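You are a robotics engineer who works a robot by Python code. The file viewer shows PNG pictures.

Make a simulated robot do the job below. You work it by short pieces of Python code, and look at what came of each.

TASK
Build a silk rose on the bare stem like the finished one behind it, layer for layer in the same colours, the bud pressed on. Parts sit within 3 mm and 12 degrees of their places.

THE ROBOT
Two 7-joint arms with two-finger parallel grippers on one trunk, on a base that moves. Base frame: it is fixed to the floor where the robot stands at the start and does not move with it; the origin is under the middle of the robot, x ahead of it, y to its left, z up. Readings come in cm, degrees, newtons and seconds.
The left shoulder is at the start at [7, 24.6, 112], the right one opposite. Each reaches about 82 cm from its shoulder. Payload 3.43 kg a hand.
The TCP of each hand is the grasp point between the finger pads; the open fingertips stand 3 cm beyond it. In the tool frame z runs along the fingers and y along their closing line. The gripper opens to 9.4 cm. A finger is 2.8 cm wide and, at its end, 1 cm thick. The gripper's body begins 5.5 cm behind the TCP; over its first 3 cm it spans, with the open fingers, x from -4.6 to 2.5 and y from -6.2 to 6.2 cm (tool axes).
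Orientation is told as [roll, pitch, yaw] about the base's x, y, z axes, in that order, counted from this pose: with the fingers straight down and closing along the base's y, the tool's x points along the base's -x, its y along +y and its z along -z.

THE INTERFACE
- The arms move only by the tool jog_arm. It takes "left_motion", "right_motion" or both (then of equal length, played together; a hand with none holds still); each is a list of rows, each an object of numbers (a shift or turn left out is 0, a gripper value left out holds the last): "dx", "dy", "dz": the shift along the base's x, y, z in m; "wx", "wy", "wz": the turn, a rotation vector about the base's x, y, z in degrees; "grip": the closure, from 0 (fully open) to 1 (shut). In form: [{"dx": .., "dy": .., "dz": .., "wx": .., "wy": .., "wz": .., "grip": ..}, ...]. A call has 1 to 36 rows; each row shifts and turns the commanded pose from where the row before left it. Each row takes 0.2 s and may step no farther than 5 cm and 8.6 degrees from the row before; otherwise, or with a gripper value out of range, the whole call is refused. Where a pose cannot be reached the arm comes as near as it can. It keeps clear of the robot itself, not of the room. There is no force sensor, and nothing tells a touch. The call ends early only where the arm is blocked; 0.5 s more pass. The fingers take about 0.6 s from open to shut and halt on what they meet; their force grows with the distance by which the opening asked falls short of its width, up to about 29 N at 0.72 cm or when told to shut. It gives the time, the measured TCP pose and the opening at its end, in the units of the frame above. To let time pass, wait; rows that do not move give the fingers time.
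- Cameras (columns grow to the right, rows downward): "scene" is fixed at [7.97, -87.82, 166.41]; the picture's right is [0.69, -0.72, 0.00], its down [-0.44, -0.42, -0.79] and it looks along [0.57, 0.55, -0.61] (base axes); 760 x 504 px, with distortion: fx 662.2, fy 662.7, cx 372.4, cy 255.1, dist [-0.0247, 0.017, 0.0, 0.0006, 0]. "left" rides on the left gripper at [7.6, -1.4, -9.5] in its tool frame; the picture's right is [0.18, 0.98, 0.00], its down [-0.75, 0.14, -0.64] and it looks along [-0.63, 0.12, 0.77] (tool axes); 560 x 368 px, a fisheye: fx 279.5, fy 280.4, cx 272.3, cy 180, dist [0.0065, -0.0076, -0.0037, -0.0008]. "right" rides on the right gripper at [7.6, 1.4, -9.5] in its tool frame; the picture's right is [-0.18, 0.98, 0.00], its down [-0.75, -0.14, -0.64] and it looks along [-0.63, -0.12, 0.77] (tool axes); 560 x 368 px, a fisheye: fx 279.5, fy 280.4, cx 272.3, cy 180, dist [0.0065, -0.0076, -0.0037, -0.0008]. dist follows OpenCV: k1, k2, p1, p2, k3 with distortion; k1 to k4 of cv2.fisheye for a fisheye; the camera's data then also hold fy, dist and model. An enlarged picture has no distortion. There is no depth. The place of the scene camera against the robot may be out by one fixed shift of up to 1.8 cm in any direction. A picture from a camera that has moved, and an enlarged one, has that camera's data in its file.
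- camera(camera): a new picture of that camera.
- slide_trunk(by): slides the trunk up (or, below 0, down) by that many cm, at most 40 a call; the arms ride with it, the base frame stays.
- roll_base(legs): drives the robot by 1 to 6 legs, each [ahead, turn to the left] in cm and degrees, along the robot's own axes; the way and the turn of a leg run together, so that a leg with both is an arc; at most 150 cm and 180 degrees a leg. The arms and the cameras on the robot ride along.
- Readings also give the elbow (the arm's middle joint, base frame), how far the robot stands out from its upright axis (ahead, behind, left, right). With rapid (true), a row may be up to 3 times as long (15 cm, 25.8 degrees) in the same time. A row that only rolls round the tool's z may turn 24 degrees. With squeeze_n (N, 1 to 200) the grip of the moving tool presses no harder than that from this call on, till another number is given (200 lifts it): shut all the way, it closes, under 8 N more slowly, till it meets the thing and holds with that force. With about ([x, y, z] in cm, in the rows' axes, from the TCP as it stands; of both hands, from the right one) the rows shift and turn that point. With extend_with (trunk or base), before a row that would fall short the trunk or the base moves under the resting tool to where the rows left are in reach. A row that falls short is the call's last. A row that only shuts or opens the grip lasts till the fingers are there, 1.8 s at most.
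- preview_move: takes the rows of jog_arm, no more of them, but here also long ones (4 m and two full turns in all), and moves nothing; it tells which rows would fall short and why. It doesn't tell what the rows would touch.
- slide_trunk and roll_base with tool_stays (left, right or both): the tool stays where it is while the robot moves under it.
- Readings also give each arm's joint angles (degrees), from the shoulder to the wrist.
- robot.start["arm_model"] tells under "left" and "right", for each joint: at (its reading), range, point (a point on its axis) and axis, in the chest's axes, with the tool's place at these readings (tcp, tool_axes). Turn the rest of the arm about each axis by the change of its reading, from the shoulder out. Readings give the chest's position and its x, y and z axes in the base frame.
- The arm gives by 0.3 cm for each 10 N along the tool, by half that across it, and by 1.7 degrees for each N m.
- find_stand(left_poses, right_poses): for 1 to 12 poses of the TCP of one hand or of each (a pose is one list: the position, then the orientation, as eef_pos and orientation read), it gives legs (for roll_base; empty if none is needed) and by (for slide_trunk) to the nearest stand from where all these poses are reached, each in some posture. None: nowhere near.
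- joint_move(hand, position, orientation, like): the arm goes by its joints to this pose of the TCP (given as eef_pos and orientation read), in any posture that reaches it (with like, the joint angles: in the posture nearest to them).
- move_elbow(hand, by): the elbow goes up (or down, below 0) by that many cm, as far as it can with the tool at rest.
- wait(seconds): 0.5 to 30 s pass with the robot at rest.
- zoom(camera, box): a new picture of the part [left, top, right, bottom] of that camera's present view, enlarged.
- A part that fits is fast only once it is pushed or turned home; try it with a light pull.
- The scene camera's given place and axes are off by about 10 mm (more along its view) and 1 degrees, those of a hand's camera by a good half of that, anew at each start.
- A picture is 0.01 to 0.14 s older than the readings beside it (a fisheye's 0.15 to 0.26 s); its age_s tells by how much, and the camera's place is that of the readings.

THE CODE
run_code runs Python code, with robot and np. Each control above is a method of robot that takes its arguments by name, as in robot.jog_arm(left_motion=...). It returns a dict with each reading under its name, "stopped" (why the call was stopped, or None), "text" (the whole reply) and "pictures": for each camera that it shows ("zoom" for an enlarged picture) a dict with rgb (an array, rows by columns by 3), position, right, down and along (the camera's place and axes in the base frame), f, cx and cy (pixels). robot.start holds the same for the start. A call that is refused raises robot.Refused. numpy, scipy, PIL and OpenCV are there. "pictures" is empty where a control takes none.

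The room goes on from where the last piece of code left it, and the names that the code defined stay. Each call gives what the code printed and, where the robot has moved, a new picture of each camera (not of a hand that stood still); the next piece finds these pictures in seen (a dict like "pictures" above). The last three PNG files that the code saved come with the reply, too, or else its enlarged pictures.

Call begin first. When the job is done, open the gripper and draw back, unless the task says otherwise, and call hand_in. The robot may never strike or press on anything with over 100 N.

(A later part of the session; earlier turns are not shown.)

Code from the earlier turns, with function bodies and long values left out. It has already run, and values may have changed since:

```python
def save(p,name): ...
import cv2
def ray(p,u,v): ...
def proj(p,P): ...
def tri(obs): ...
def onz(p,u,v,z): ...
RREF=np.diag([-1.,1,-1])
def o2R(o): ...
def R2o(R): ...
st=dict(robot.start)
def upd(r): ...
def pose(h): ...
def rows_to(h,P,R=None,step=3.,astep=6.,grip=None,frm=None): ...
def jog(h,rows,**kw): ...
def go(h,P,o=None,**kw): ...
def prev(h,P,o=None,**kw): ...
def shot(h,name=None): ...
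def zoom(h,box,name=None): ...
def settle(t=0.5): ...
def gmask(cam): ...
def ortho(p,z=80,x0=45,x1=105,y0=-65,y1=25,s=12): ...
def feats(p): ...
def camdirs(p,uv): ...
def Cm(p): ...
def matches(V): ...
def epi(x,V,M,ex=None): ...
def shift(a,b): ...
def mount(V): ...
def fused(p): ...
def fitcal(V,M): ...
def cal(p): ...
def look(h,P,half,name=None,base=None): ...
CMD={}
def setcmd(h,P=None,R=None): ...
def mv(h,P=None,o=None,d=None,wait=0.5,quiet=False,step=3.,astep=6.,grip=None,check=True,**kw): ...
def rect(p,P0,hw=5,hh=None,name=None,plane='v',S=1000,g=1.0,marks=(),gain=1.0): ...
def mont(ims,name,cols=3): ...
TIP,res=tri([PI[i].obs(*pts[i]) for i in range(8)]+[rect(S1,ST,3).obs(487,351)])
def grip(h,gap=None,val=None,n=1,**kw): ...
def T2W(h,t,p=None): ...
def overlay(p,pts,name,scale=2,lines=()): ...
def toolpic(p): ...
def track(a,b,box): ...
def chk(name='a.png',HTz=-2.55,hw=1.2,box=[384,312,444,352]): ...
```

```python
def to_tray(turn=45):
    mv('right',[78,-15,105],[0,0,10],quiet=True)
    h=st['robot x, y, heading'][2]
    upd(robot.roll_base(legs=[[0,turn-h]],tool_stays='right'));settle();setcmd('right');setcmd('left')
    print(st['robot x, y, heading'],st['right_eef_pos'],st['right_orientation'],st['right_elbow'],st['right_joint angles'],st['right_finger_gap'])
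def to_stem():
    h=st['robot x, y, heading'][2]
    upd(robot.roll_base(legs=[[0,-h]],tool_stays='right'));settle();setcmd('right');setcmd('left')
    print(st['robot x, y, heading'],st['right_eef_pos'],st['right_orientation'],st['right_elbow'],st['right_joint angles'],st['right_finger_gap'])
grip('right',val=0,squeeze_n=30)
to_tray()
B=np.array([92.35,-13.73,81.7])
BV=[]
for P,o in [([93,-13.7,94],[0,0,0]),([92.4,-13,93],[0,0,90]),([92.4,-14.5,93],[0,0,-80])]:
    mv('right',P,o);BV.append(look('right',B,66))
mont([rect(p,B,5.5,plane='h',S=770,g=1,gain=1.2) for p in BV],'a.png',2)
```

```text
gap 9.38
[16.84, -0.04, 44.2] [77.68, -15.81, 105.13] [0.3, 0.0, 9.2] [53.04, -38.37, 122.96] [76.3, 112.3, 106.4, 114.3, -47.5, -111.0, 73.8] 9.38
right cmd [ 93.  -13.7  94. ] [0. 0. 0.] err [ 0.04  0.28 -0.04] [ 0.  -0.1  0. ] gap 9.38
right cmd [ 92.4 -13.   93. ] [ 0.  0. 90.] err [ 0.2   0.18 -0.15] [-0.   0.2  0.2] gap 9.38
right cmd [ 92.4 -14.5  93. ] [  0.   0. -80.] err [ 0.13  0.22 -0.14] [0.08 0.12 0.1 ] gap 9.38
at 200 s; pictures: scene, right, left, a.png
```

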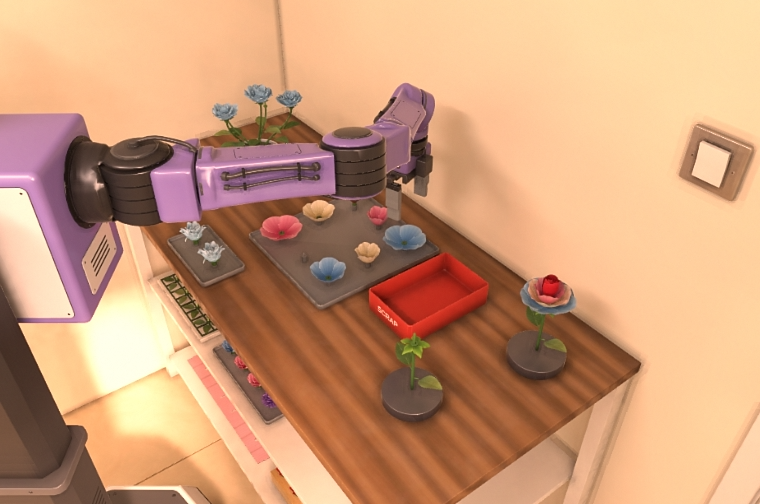

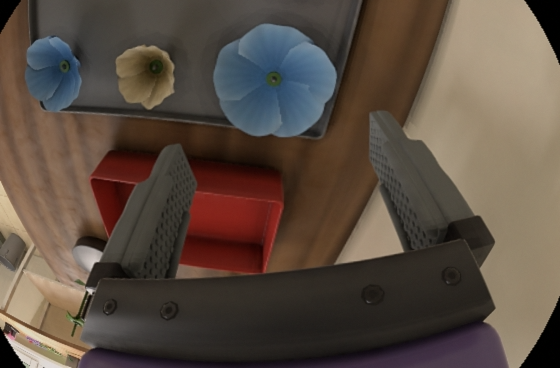

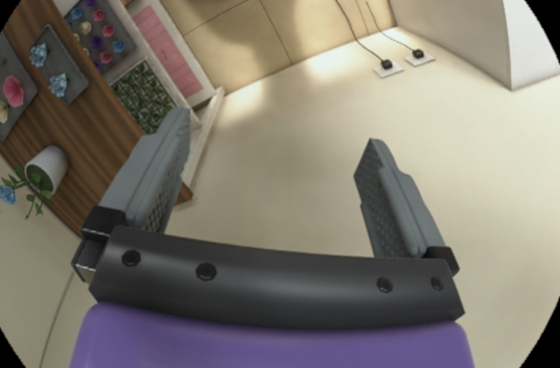

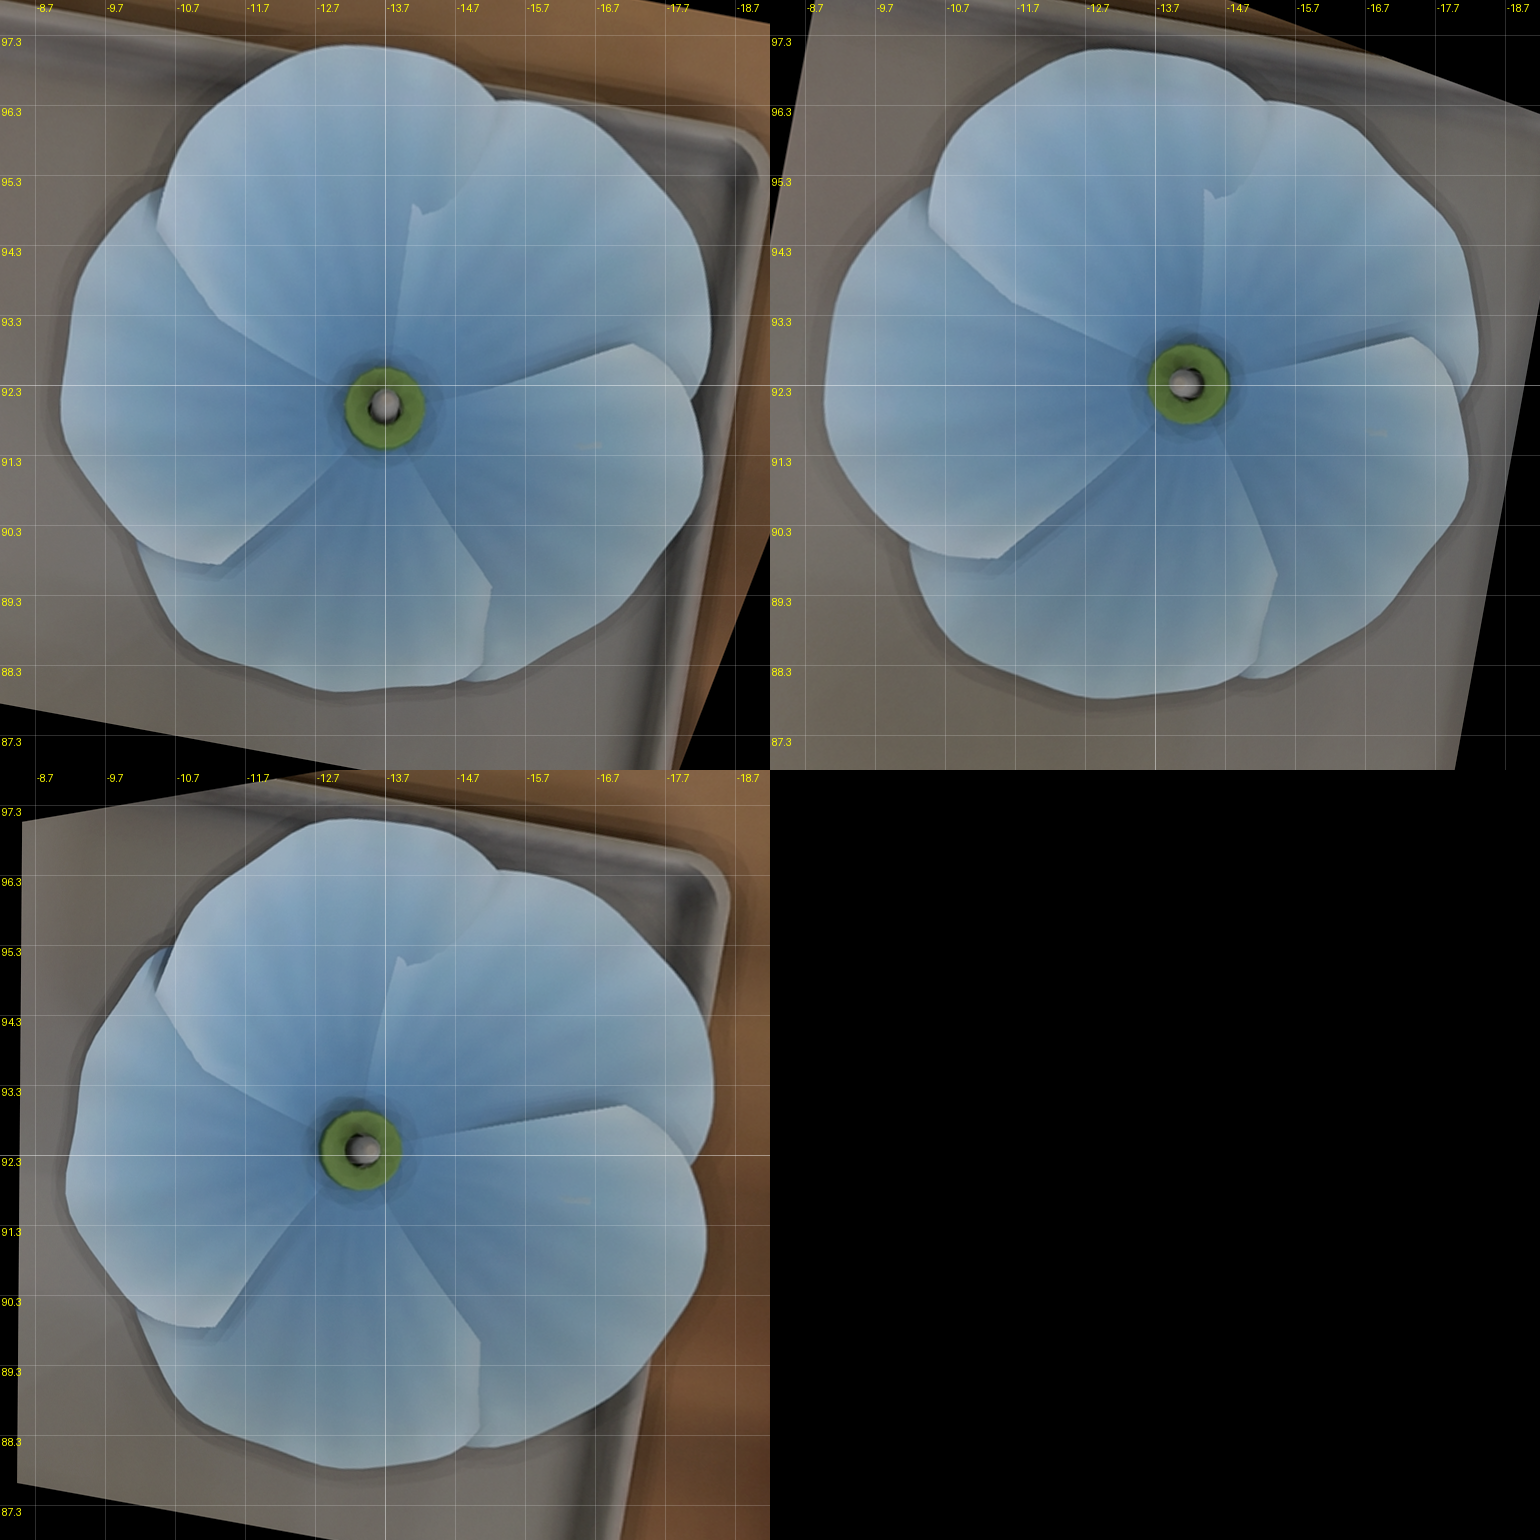

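```python
def outline(p,C,hw,test):
    im=rect(p,C,hw,plane='h',S=int(hw*140),g=0);a=np.array(im).astype(int)
    m=test(a).astype('uint8');m=cv2.morphologyEx(m,cv2.MORPH_OPEN,np.ones((5,5),np.uint8))
    c=max(cv2.findContours(m,cv2.RETR_EXTERNAL,cv2.CHAIN_APPROX_NONE)[0],key=cv2.contourArea)[:,0]
    return np.array([im.back(x,y) for x,y in c])[:,:2]
def widths(O,C,psi):
    a=np.radians(psi);ex=np.array([np.cos(a),np.sin(a)]);ey=np.array([-np.sin(a),np.cos(a)])
    q=O-C[:2];k=abs(q@ex)<1.4;y=(q@ey)[k];x=(q@ex)[k]
    return y.max()-y.min(),(y.max()+y.min())/2,x[y.argmax()],x[y.argmin()]
OB=[outline(p,B,5.5,lambda a:a[...,2]-a[...,0]>12) for p in BV]
for psi in range(-90,90,6): print(psi,np.array([widths(O,B,psi)[0] for O in OB]),np.mean([widths(O,B,psi) for O in OB],0))
I=[rect(p,B,5.5,plane='h',S=770) for p in BV]
HB=tri([I[0].obs(384,408),I[1].obs(418,384),I[2].obs(361,380)]);print(HB)
for pp in [[(218,564),(228,558),(215,556)],[(632,343),(641,337),(625,335)],[(495,100),(495,101),(497,100)],[(697,395),(692,398),(692,395)],[(136,540),(141,543),(135,538)]]: print(tri([I[i].obs(*q) for i,q in enumerate(pp)])[0])
```

```text
-90 [9.21 9.26 9.27] [ 9.25  0.2  -0.71 -0.78]
-84 [9.24 9.25 9.27] [ 9.25  0.24 -0.33 -0.13]
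-78 [9.33 9.3  9.26] [9.3  0.23 0.11 0.7 ]
-72 [9.36 9.34 9.31] [9.34 0.2  0.36 0.32]
-66 [9.32 9.31 9.29] [9.31 0.15 0.65 0.17]
-60 [9.23 9.23 9.26] [9.24 0.1  0.98 0.41]
-54 [9.22 9.22 9.22] [9.22 0.02 0.52 0.54]
-48 [9.2  9.2  9.21] [ 9.2  -0.03  0.65  0.27]
-42 [9.12 9.12 9.15] [ 9.13 -0.08  0.6   0.02]
-36 [9.1  9.11 9.15] [ 9.12 -0.09 -0.5   0.49]
-30 [9.26 9.27 9.22] [ 9.25 -0.09 -0.63  0.49]
-24 [9.34 9.37 9.3 ] [ 9.34 -0.08 -0.4   0.19]
-18 [9.37 9.4  9.3 ] [ 9.36 -0.07 -0.1  -0.14]
-12 [9.32 9.37 9.25] [ 9.31 -0.05  0.27 -0.51]
-6 [9.25 9.3  9.19] [ 9.24 -0.02 -0.56 -0.89]
0 [9.29 9.34 9.23] [ 9.29  0.   -0.21  0.54]
6 [9.4  9.41 9.36] [ 9.39 -0.02 -0.04  0.63]
12 [9.45 9.44 9.43] [ 9.44 -0.07  0.37  0.74]
18 [9.46 9.45 9.46] [ 9.45 -0.12  0.64  0.44]
24 [9.4  9.38 9.41] [ 9.4  -0.18  1.09  0.2 ]
30 [9.28 9.26 9.29] [ 9.28 -0.24  1.26 -0.23]
36 [9.34 9.27 9.35] [ 9.32 -0.18 -0.97 -0.53]
42 [9.37 9.28 9.38] [ 9.34 -0.1  -0.73 -0.73]
48 [9.41 9.31 9.4 ] [ 9.37 -0.06 -0.3   0.05]
54 [9.41 9.33 9.39] [ 9.38 -0.05 -0.02 -0.23]
60 [9.34 9.28 9.32] [ 9.32 -0.04  0.39 -0.55]
66 [9.19 9.17 9.19] [ 9.18 -0.03  0.66 -0.91]
72 [9.1  9.19 9.16] [ 9.15 -0.08 -0.21  0.74]
78 [9.18 9.25 9.24] [ 9.22 -0.1   0.09  0.46]
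84 [9.21 9.26 9.26] [ 9.25 -0.14  0.31  0.68]
(array([ 92.42, -13.81,  80.4 ]), [0.011133614721533226, 0.002866969725568617, 0.012881096971093563])
[ 89.86 -11.35  81.4 ]
[ 93.07 -17.34  81.35]
[ 96.41 -15.31  81.74]
[ 92.19 -18.13  81.73]
[ 90.13 -10.18  81.6 ]
at 200 s; pictures: none, as the robot has not moved
```

```python
mv('right',[92.37,-13.86,89],[0,0,-39])
mv('right',[92.37,-13.86,85.1],step=1)
def tv(z,hw=5.5,name='a.png',half=112,S=1210,hh=None,g=0.5,gain=1.3,marks=(),x=0):
    F=look('right',T2W('right',[-x,0,-z]),half);im=rect(toolpic(F),[x,0,z],hw,hh,plane='h',S=S,g=g,gain=gain,name=name,marks=marks);return F,im
F,im=tv(-3.3)
Z=zoom('scene',[365,200,445,253],'c.png');print(st['right_elbow'])
```

```text
right cmd [ 92.37 -13.86  89.  ] [  0.   0. -39.] err [ 0.06  0.2  -0.17] [0.2  0.09 0.2 ] gap 9.38
right cmd [ 92.37 -13.86  85.1 ] [  0.   0. -39.] err [ 0.13  0.21 -0.03] [0.2  0.09 0.1 ] gap 9.38
[64.45, -26.25, 117.94]
at 205 s; pictures: scene, right, a.png, c.png
```

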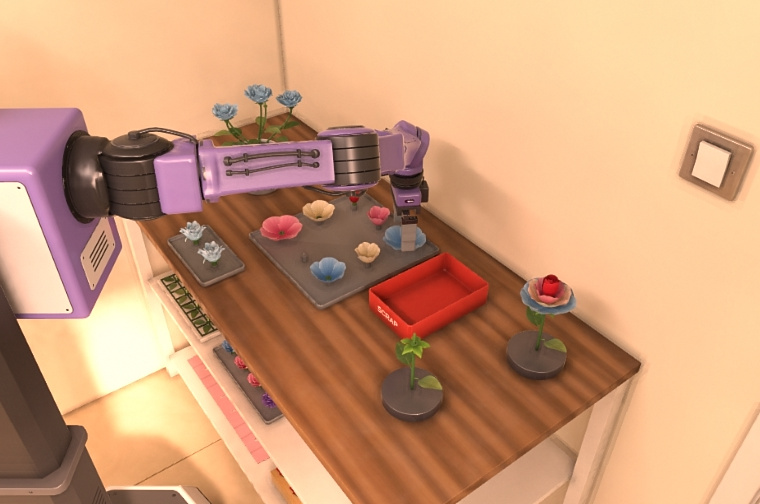

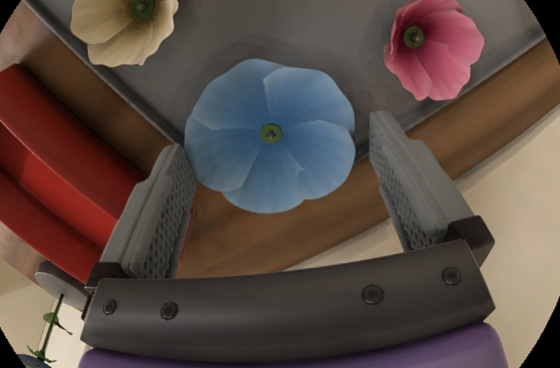

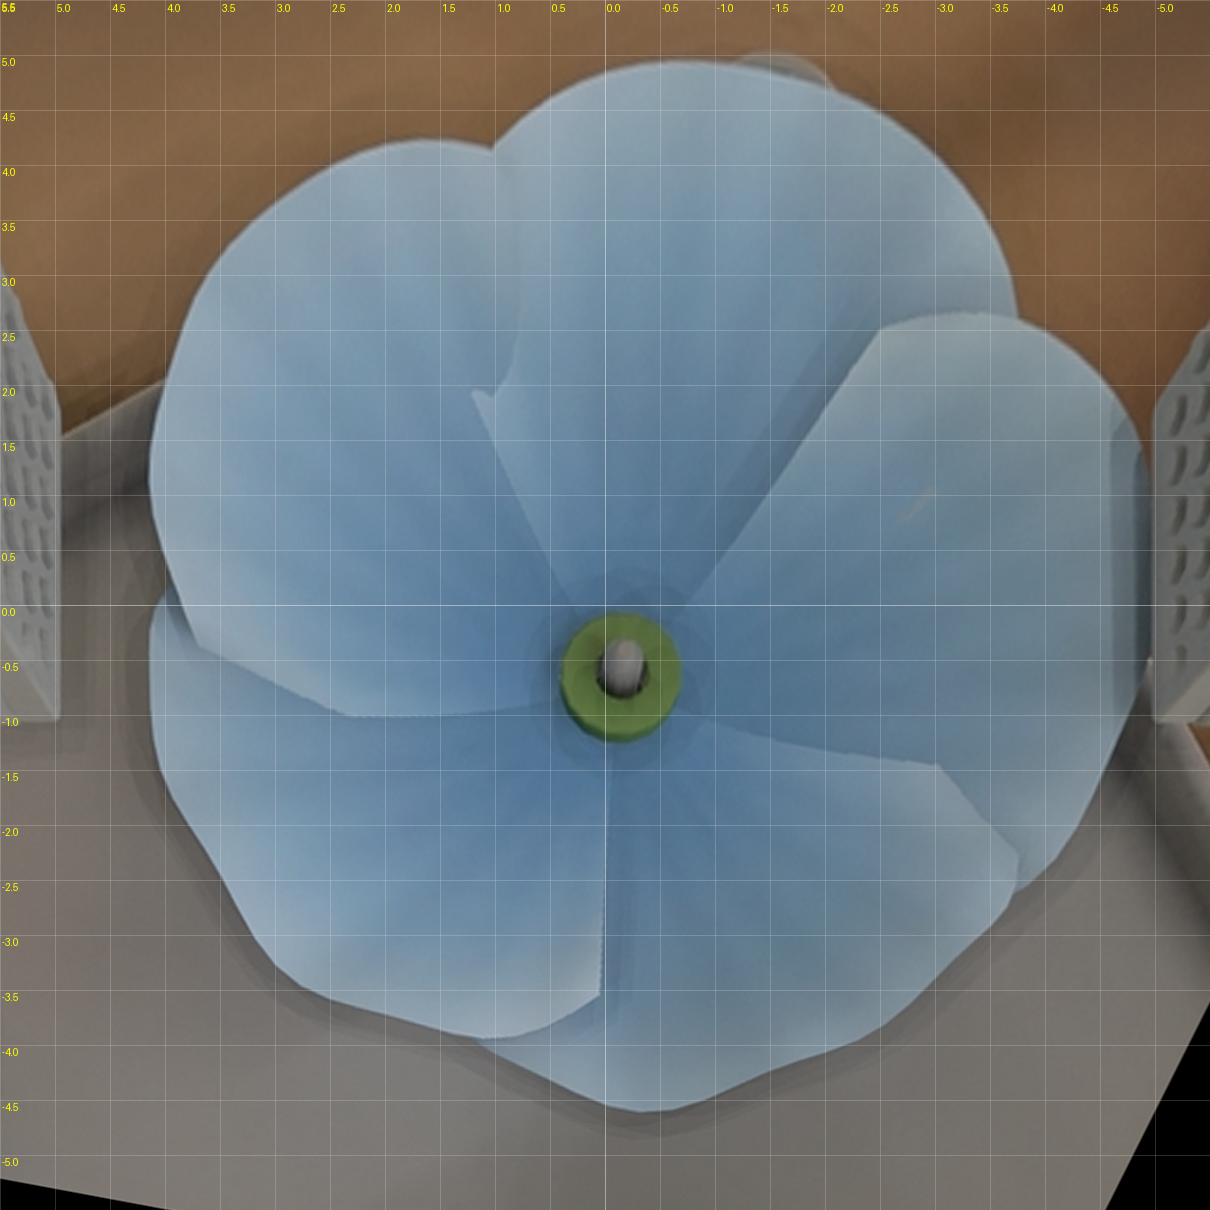

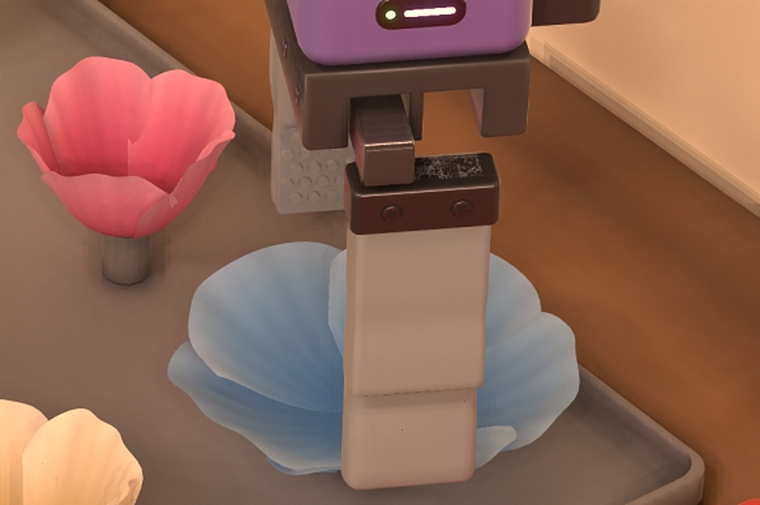

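```python
def tmv(dx=0,dy=0,dz=0,**kw):
    R=CMD['right'][1]@RREF
    return mv('right',d=R@np.array([dx,dy,dz]),**kw)
tmv(0,-0.42,0)
tmv(0,0,-0.3)
F,im=tv(-3.0)
```

```text
right cmd [ 92.11 -14.19  85.1 ] [  0.   0. -39.] err [0.16 0.31 0.  ] [ 0.3  -0.11  0.1 ] gap 9.38
right cmd [ 92.11 -14.19  84.8 ] [  0.   0. -39.] err [ 0.28  0.25 -0.07] [ 0.22 -0.05  0.2 ] gap 9.38
at 207 s; pictures: scene, right, a.png
```

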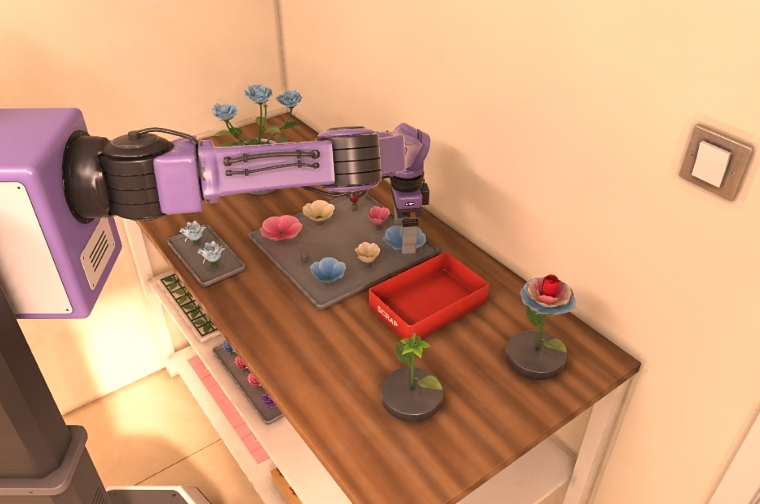

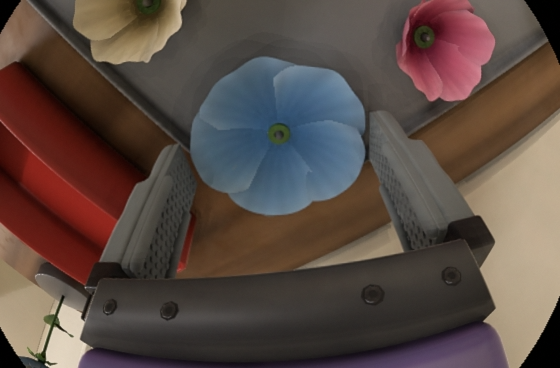

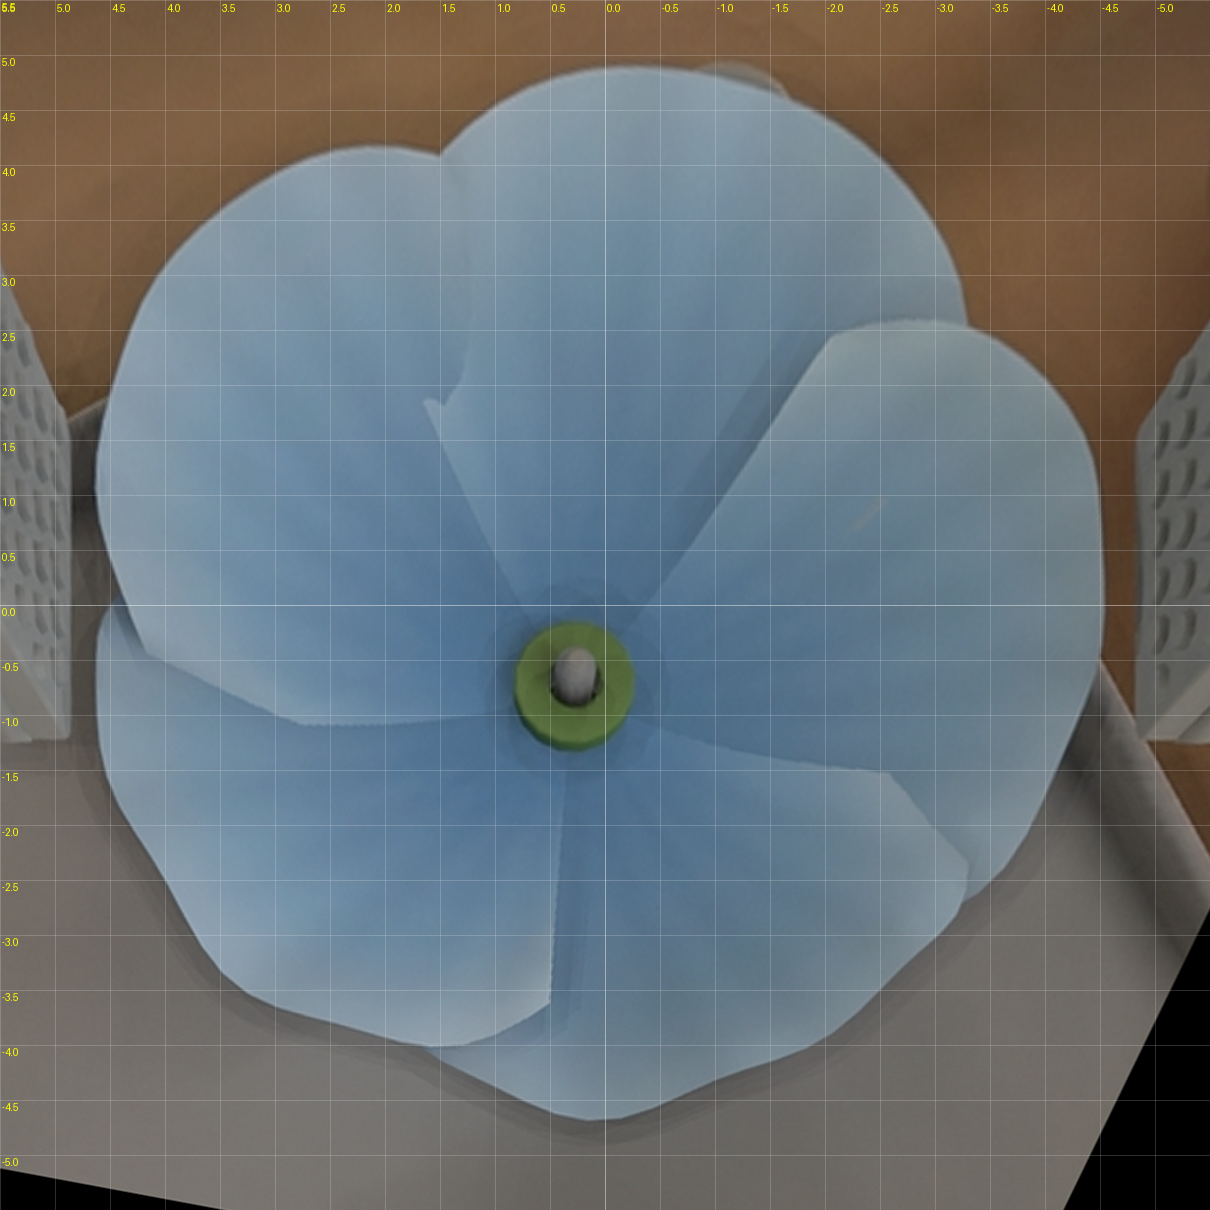

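```python
tmv(0,0,-0.5,step=0.15)
Z=zoom('scene',[365,200,445,253],'b.png')
F,im=tv(-2.5,S=770)
tmv(0,0,-0.6,step=0.15)
F,im2=tv(-1.9,S=770);mont([im,im2],'a.png',2)
Z=zoom('scene',[365,200,445,253],'c.png')
```

```text
right cmd [ 92.11 -14.19  84.3 ] [  0.   0. -39.] err [ 0.07  0.25 -0.16] [ 0.23 -0.19  0.2 ] gap 9.38
right cmd [ 92.11 -14.19  83.7 ] [  0.   0. -39.] err [ 0.1   0.21 -0.15] [ 0.23 -0.19  0.2 ] gap 9.38
at 210 s; pictures: scene, right, b.png, a.png, c.png
```

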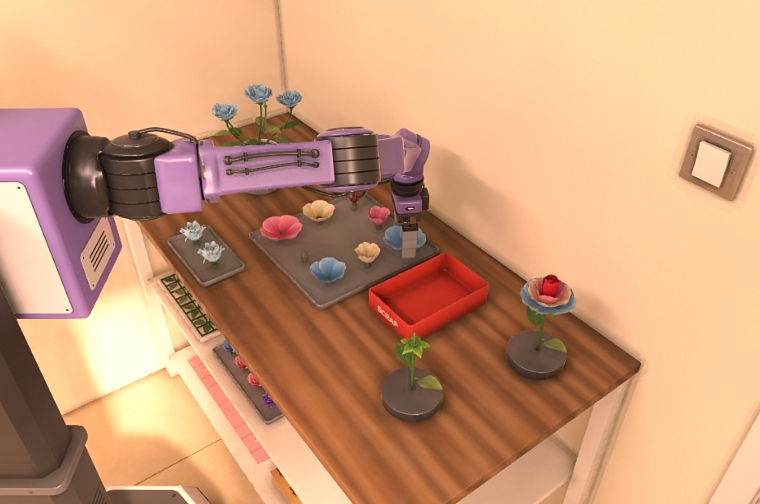

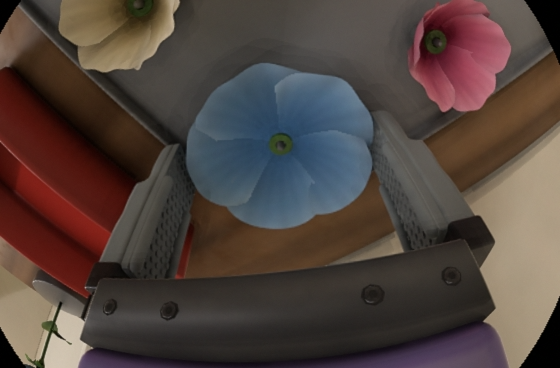

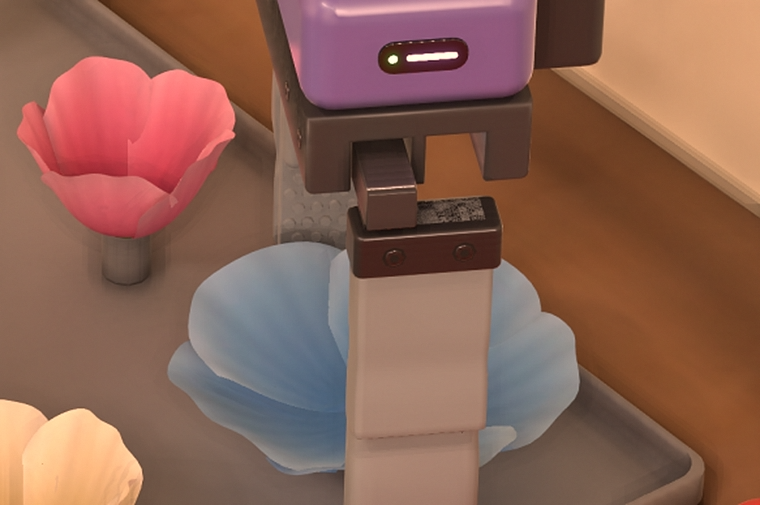

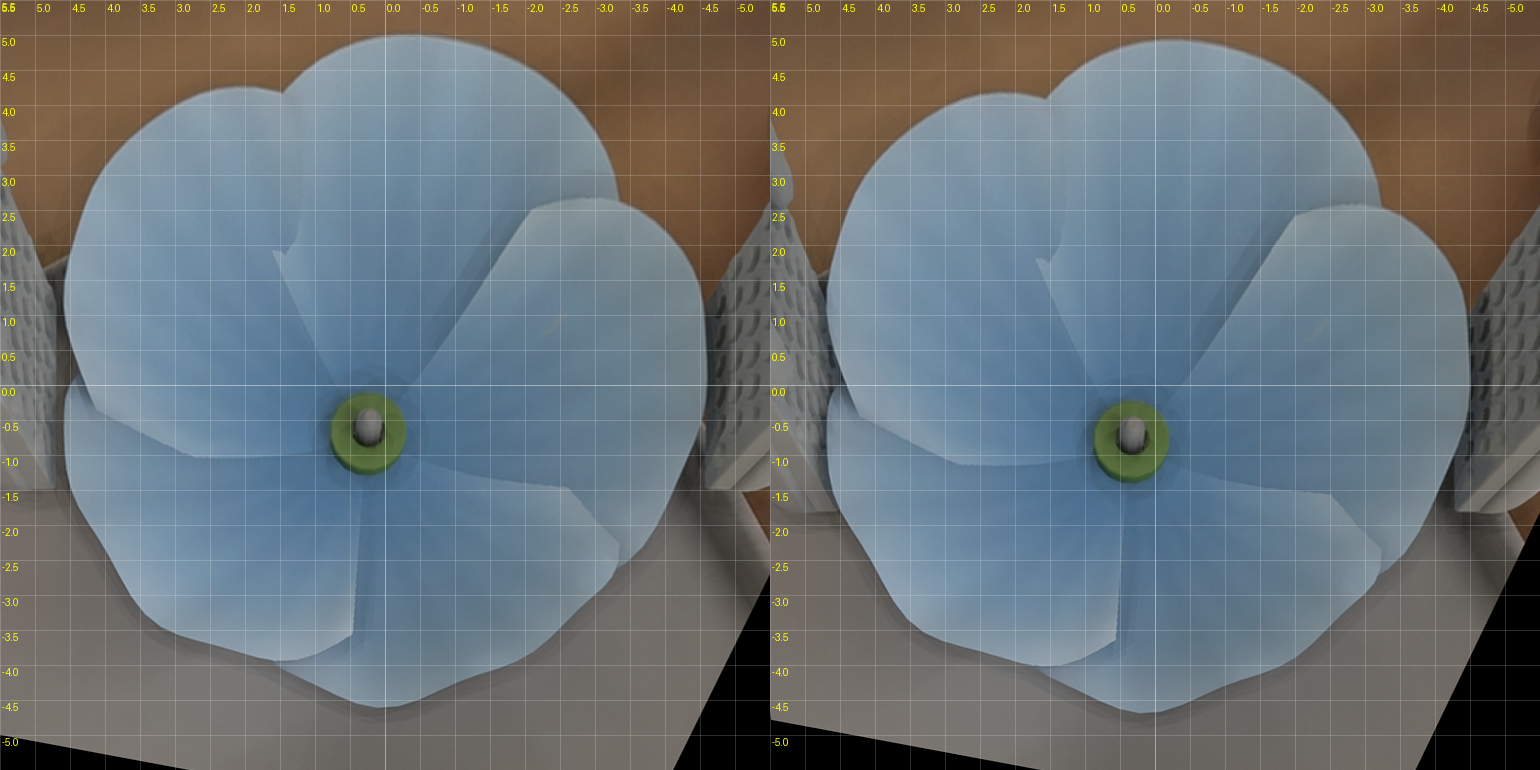

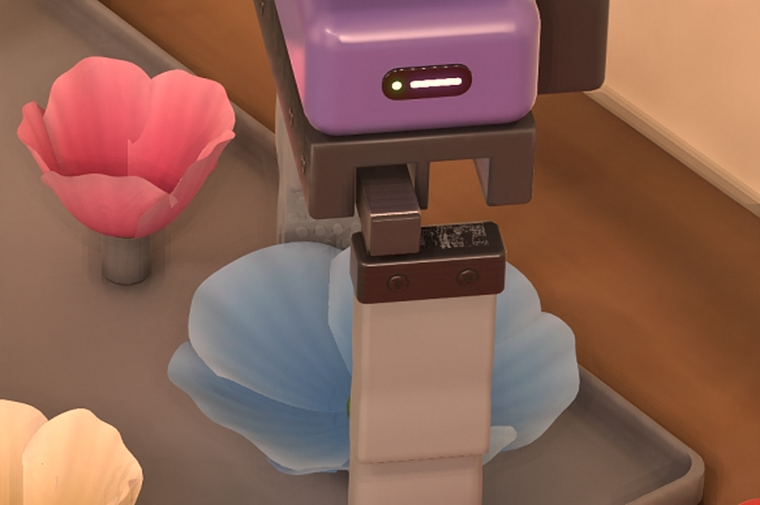

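```python
tmv(0,0.08,0)
grip('right',val=1,squeeze_n=4);settle(1);print(st['right_finger_gap'])
F,im3=tv(-1.9,S=770);mont([im2,im3],'a.png',2)
Z=zoom('scene',[365,200,445,253],'c.png')
```

```text
right cmd [ 92.16 -14.12  83.7 ] [  0.   0. -39.] err [ 0.09  0.22 -0.23] [ 0.23 -0.19  0.2 ] gap 9.38
gap 8.8
8.8
at 214 s; pictures: scene, right, a.png, c.png
```

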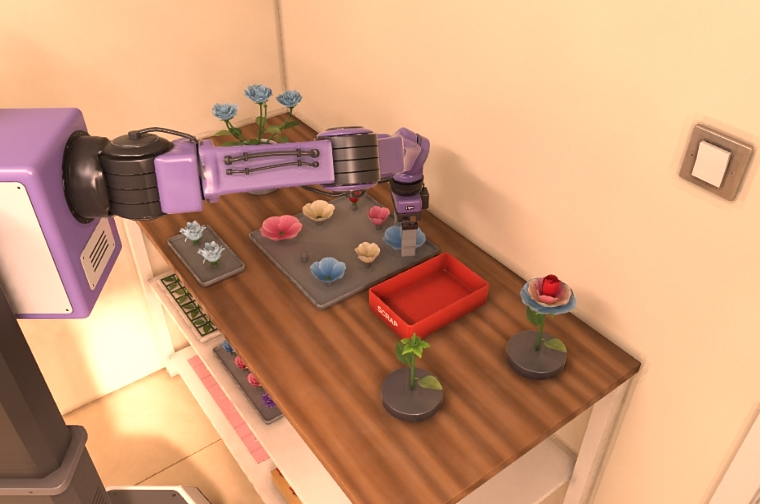

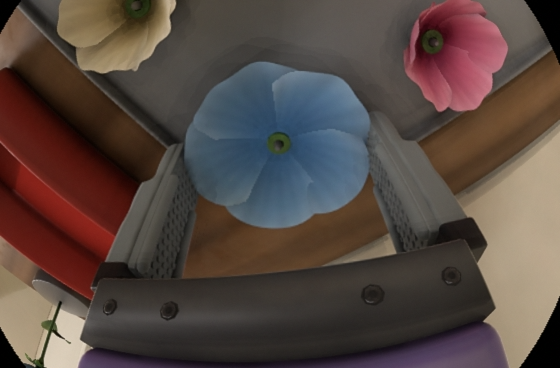

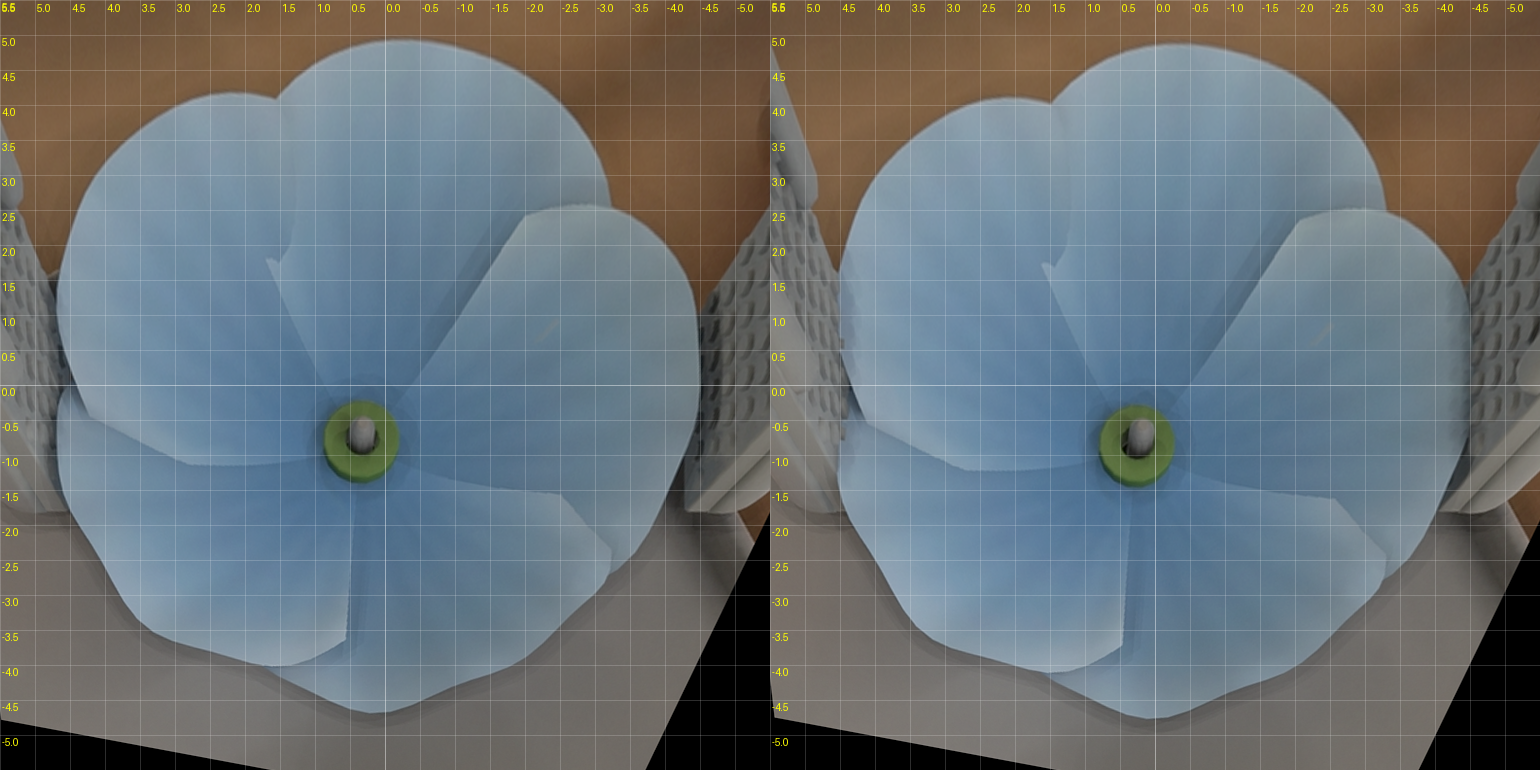

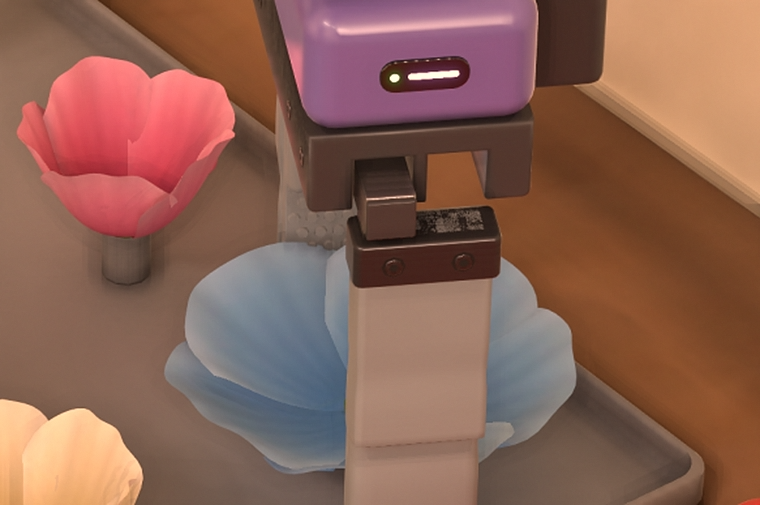

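```python
hz=80.4-83.55
G0,h0=tv(hz,hw=1.2,half=40,S=600,g=0.2)
tmv(0,0,0.5,step=0.15)
G1,h1=tv(hz,hw=1.2,half=40,S=600,g=0.2)
tmv(0,0,2.5,step=0.4)
G2,h2=tv(hz,hw=1.2,half=40,S=600,g=0.2)
mont([h0,h1,h2],'b.png',3)
F,im4=tv(-1.9,S=770);mont([im3,im4],'a.png',2)
```

```text
right cmd [ 92.16 -14.12  84.2 ] [  0.   0. -39.] err [ 0.19  0.21 -0.05] [ 0.3  -0.11  0.2 ] gap 8.8
right cmd [ 92.16 -14.12  86.7 ] [  0.   0. -39.] err [ 0.26  0.26 -0.07] [ 0.3  -0.11  0.2 ] gap 8.8
at 217 s; pictures: scene, right, b.png, a.png
```

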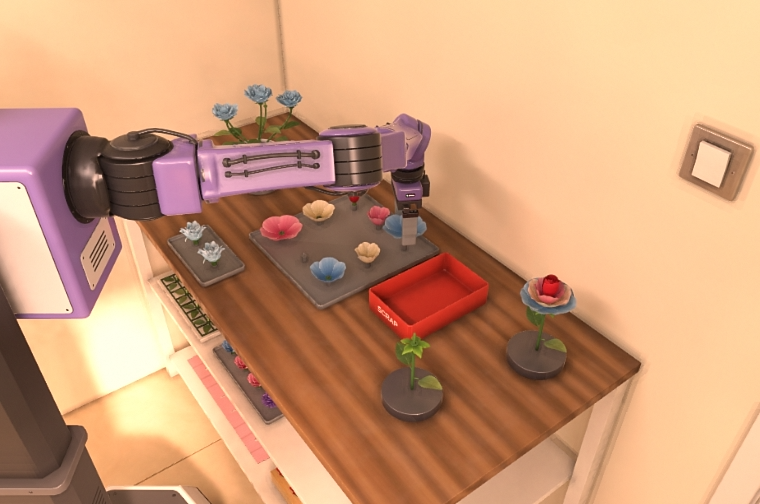

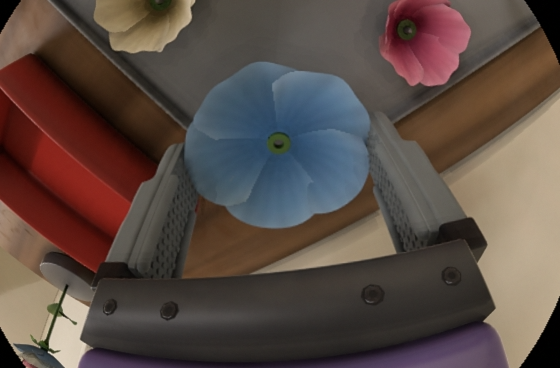

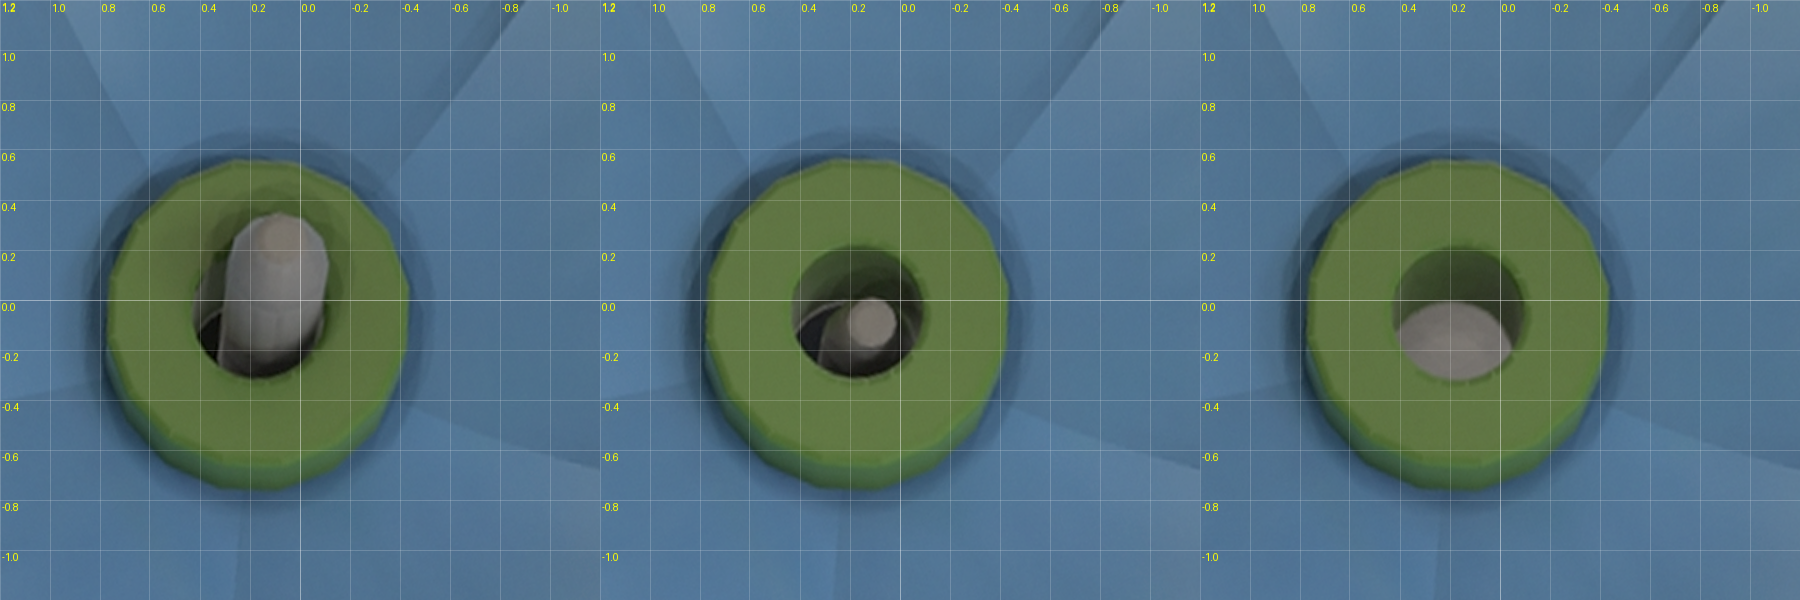

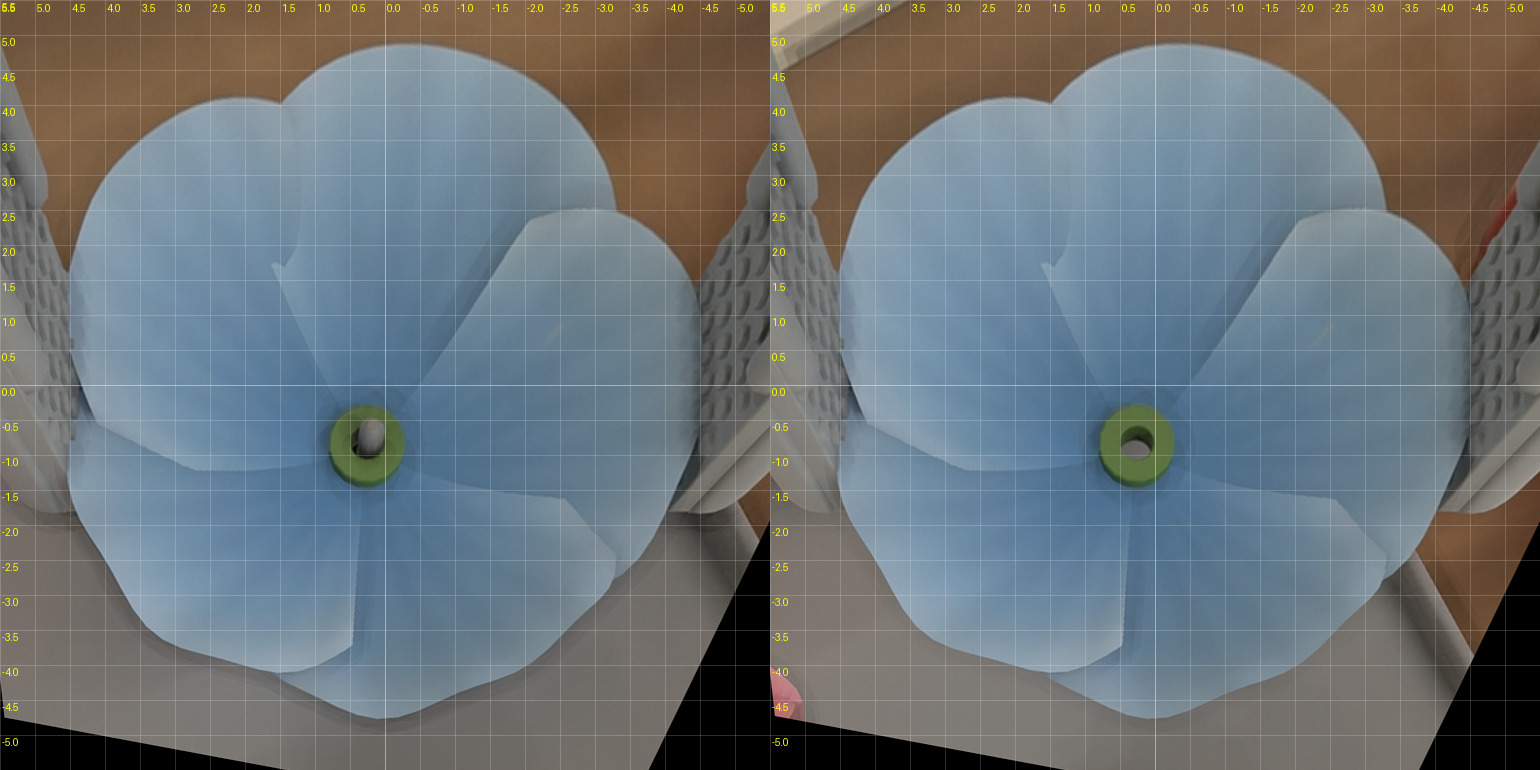

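```python
mv('right',[90,-14,95],step=1.5)
mv('right',[78,-15,103],[0,0,10],step=1.5,astep=4)
to_stem()
mv('right',[68,-33,103],[0,0,60],step=1.5,astep=4)
def tcp_for(hubT,psi,z):
    R=o2R([0,0,psi])@RREF;q=R@np.array([hubT[0],hubT[1],0]);return np.array([TIP[0]-q[0],TIP[1]-q[1],z])
HBT=[-0.05,0.165]
mv('right',tcp_for(HBT,223.7,103),[0,0,120],step=1.5,astep=5);print(st['right_joint angles'])
try: mv('right',None,[0,0,223.7],astep=5)
except RuntimeError: pass
print(st['right_joint angles'],st['right_elbow'])
G3,h3=tv(hz,hw=1.2,half=40,S=600,g=0.2);mont([h2,h3],'a.png',2)
```

```text
right cmd [ 90. -14.  95.] [  0.   0. -39.] err [ 0.17  0.12 -0.04] [ 0.08 -0.06  0.2 ] gap 8.8
right cmd [ 78. -15. 103.] [ 0.  0. 10.] err [ 0.27  0.15 -0.05] [ 0.03 -0.2   0.  ] gap 8.8
[17.19, -0.17, -1.1] [78.03, -16.01, 102.92] [0.0, 0.1, 9.1] [50.22, -35.26, 122.3] [94.4, 25.9, 85.6, 67.2, -50.5, -108.5, 65.9] 8.8
right cmd [ 68. -33. 103.] [ 0.  0. 60.] err [-0.21  0.1   0.38] [-0.19 -0.12 -0.4 ] gap 8.8
right cmd [ 62.71 -42.01 103.  ] [  0.   0. 120.] err [-0.37 -0.03  0.23] [-0.09 -0.05 -0.2 ] gap 8.8
[86.3, 80.1, 97.7, 105.5, -51.5, -115.1, -57.3]
right cmd [ 62.71 -42.01 103.  ] [   0.     0.  -136.3] err [-0.3  -0.02  0.1 ] [-0.14 -0.14 -0.1 ] gap 8.8
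[86.1, 79.9, 98.6, 105.2, -50.7, -116.3, -160.7] [30.85, -52.65, 119.49]
at 244 s; pictures: scene, right, left, a.png
```

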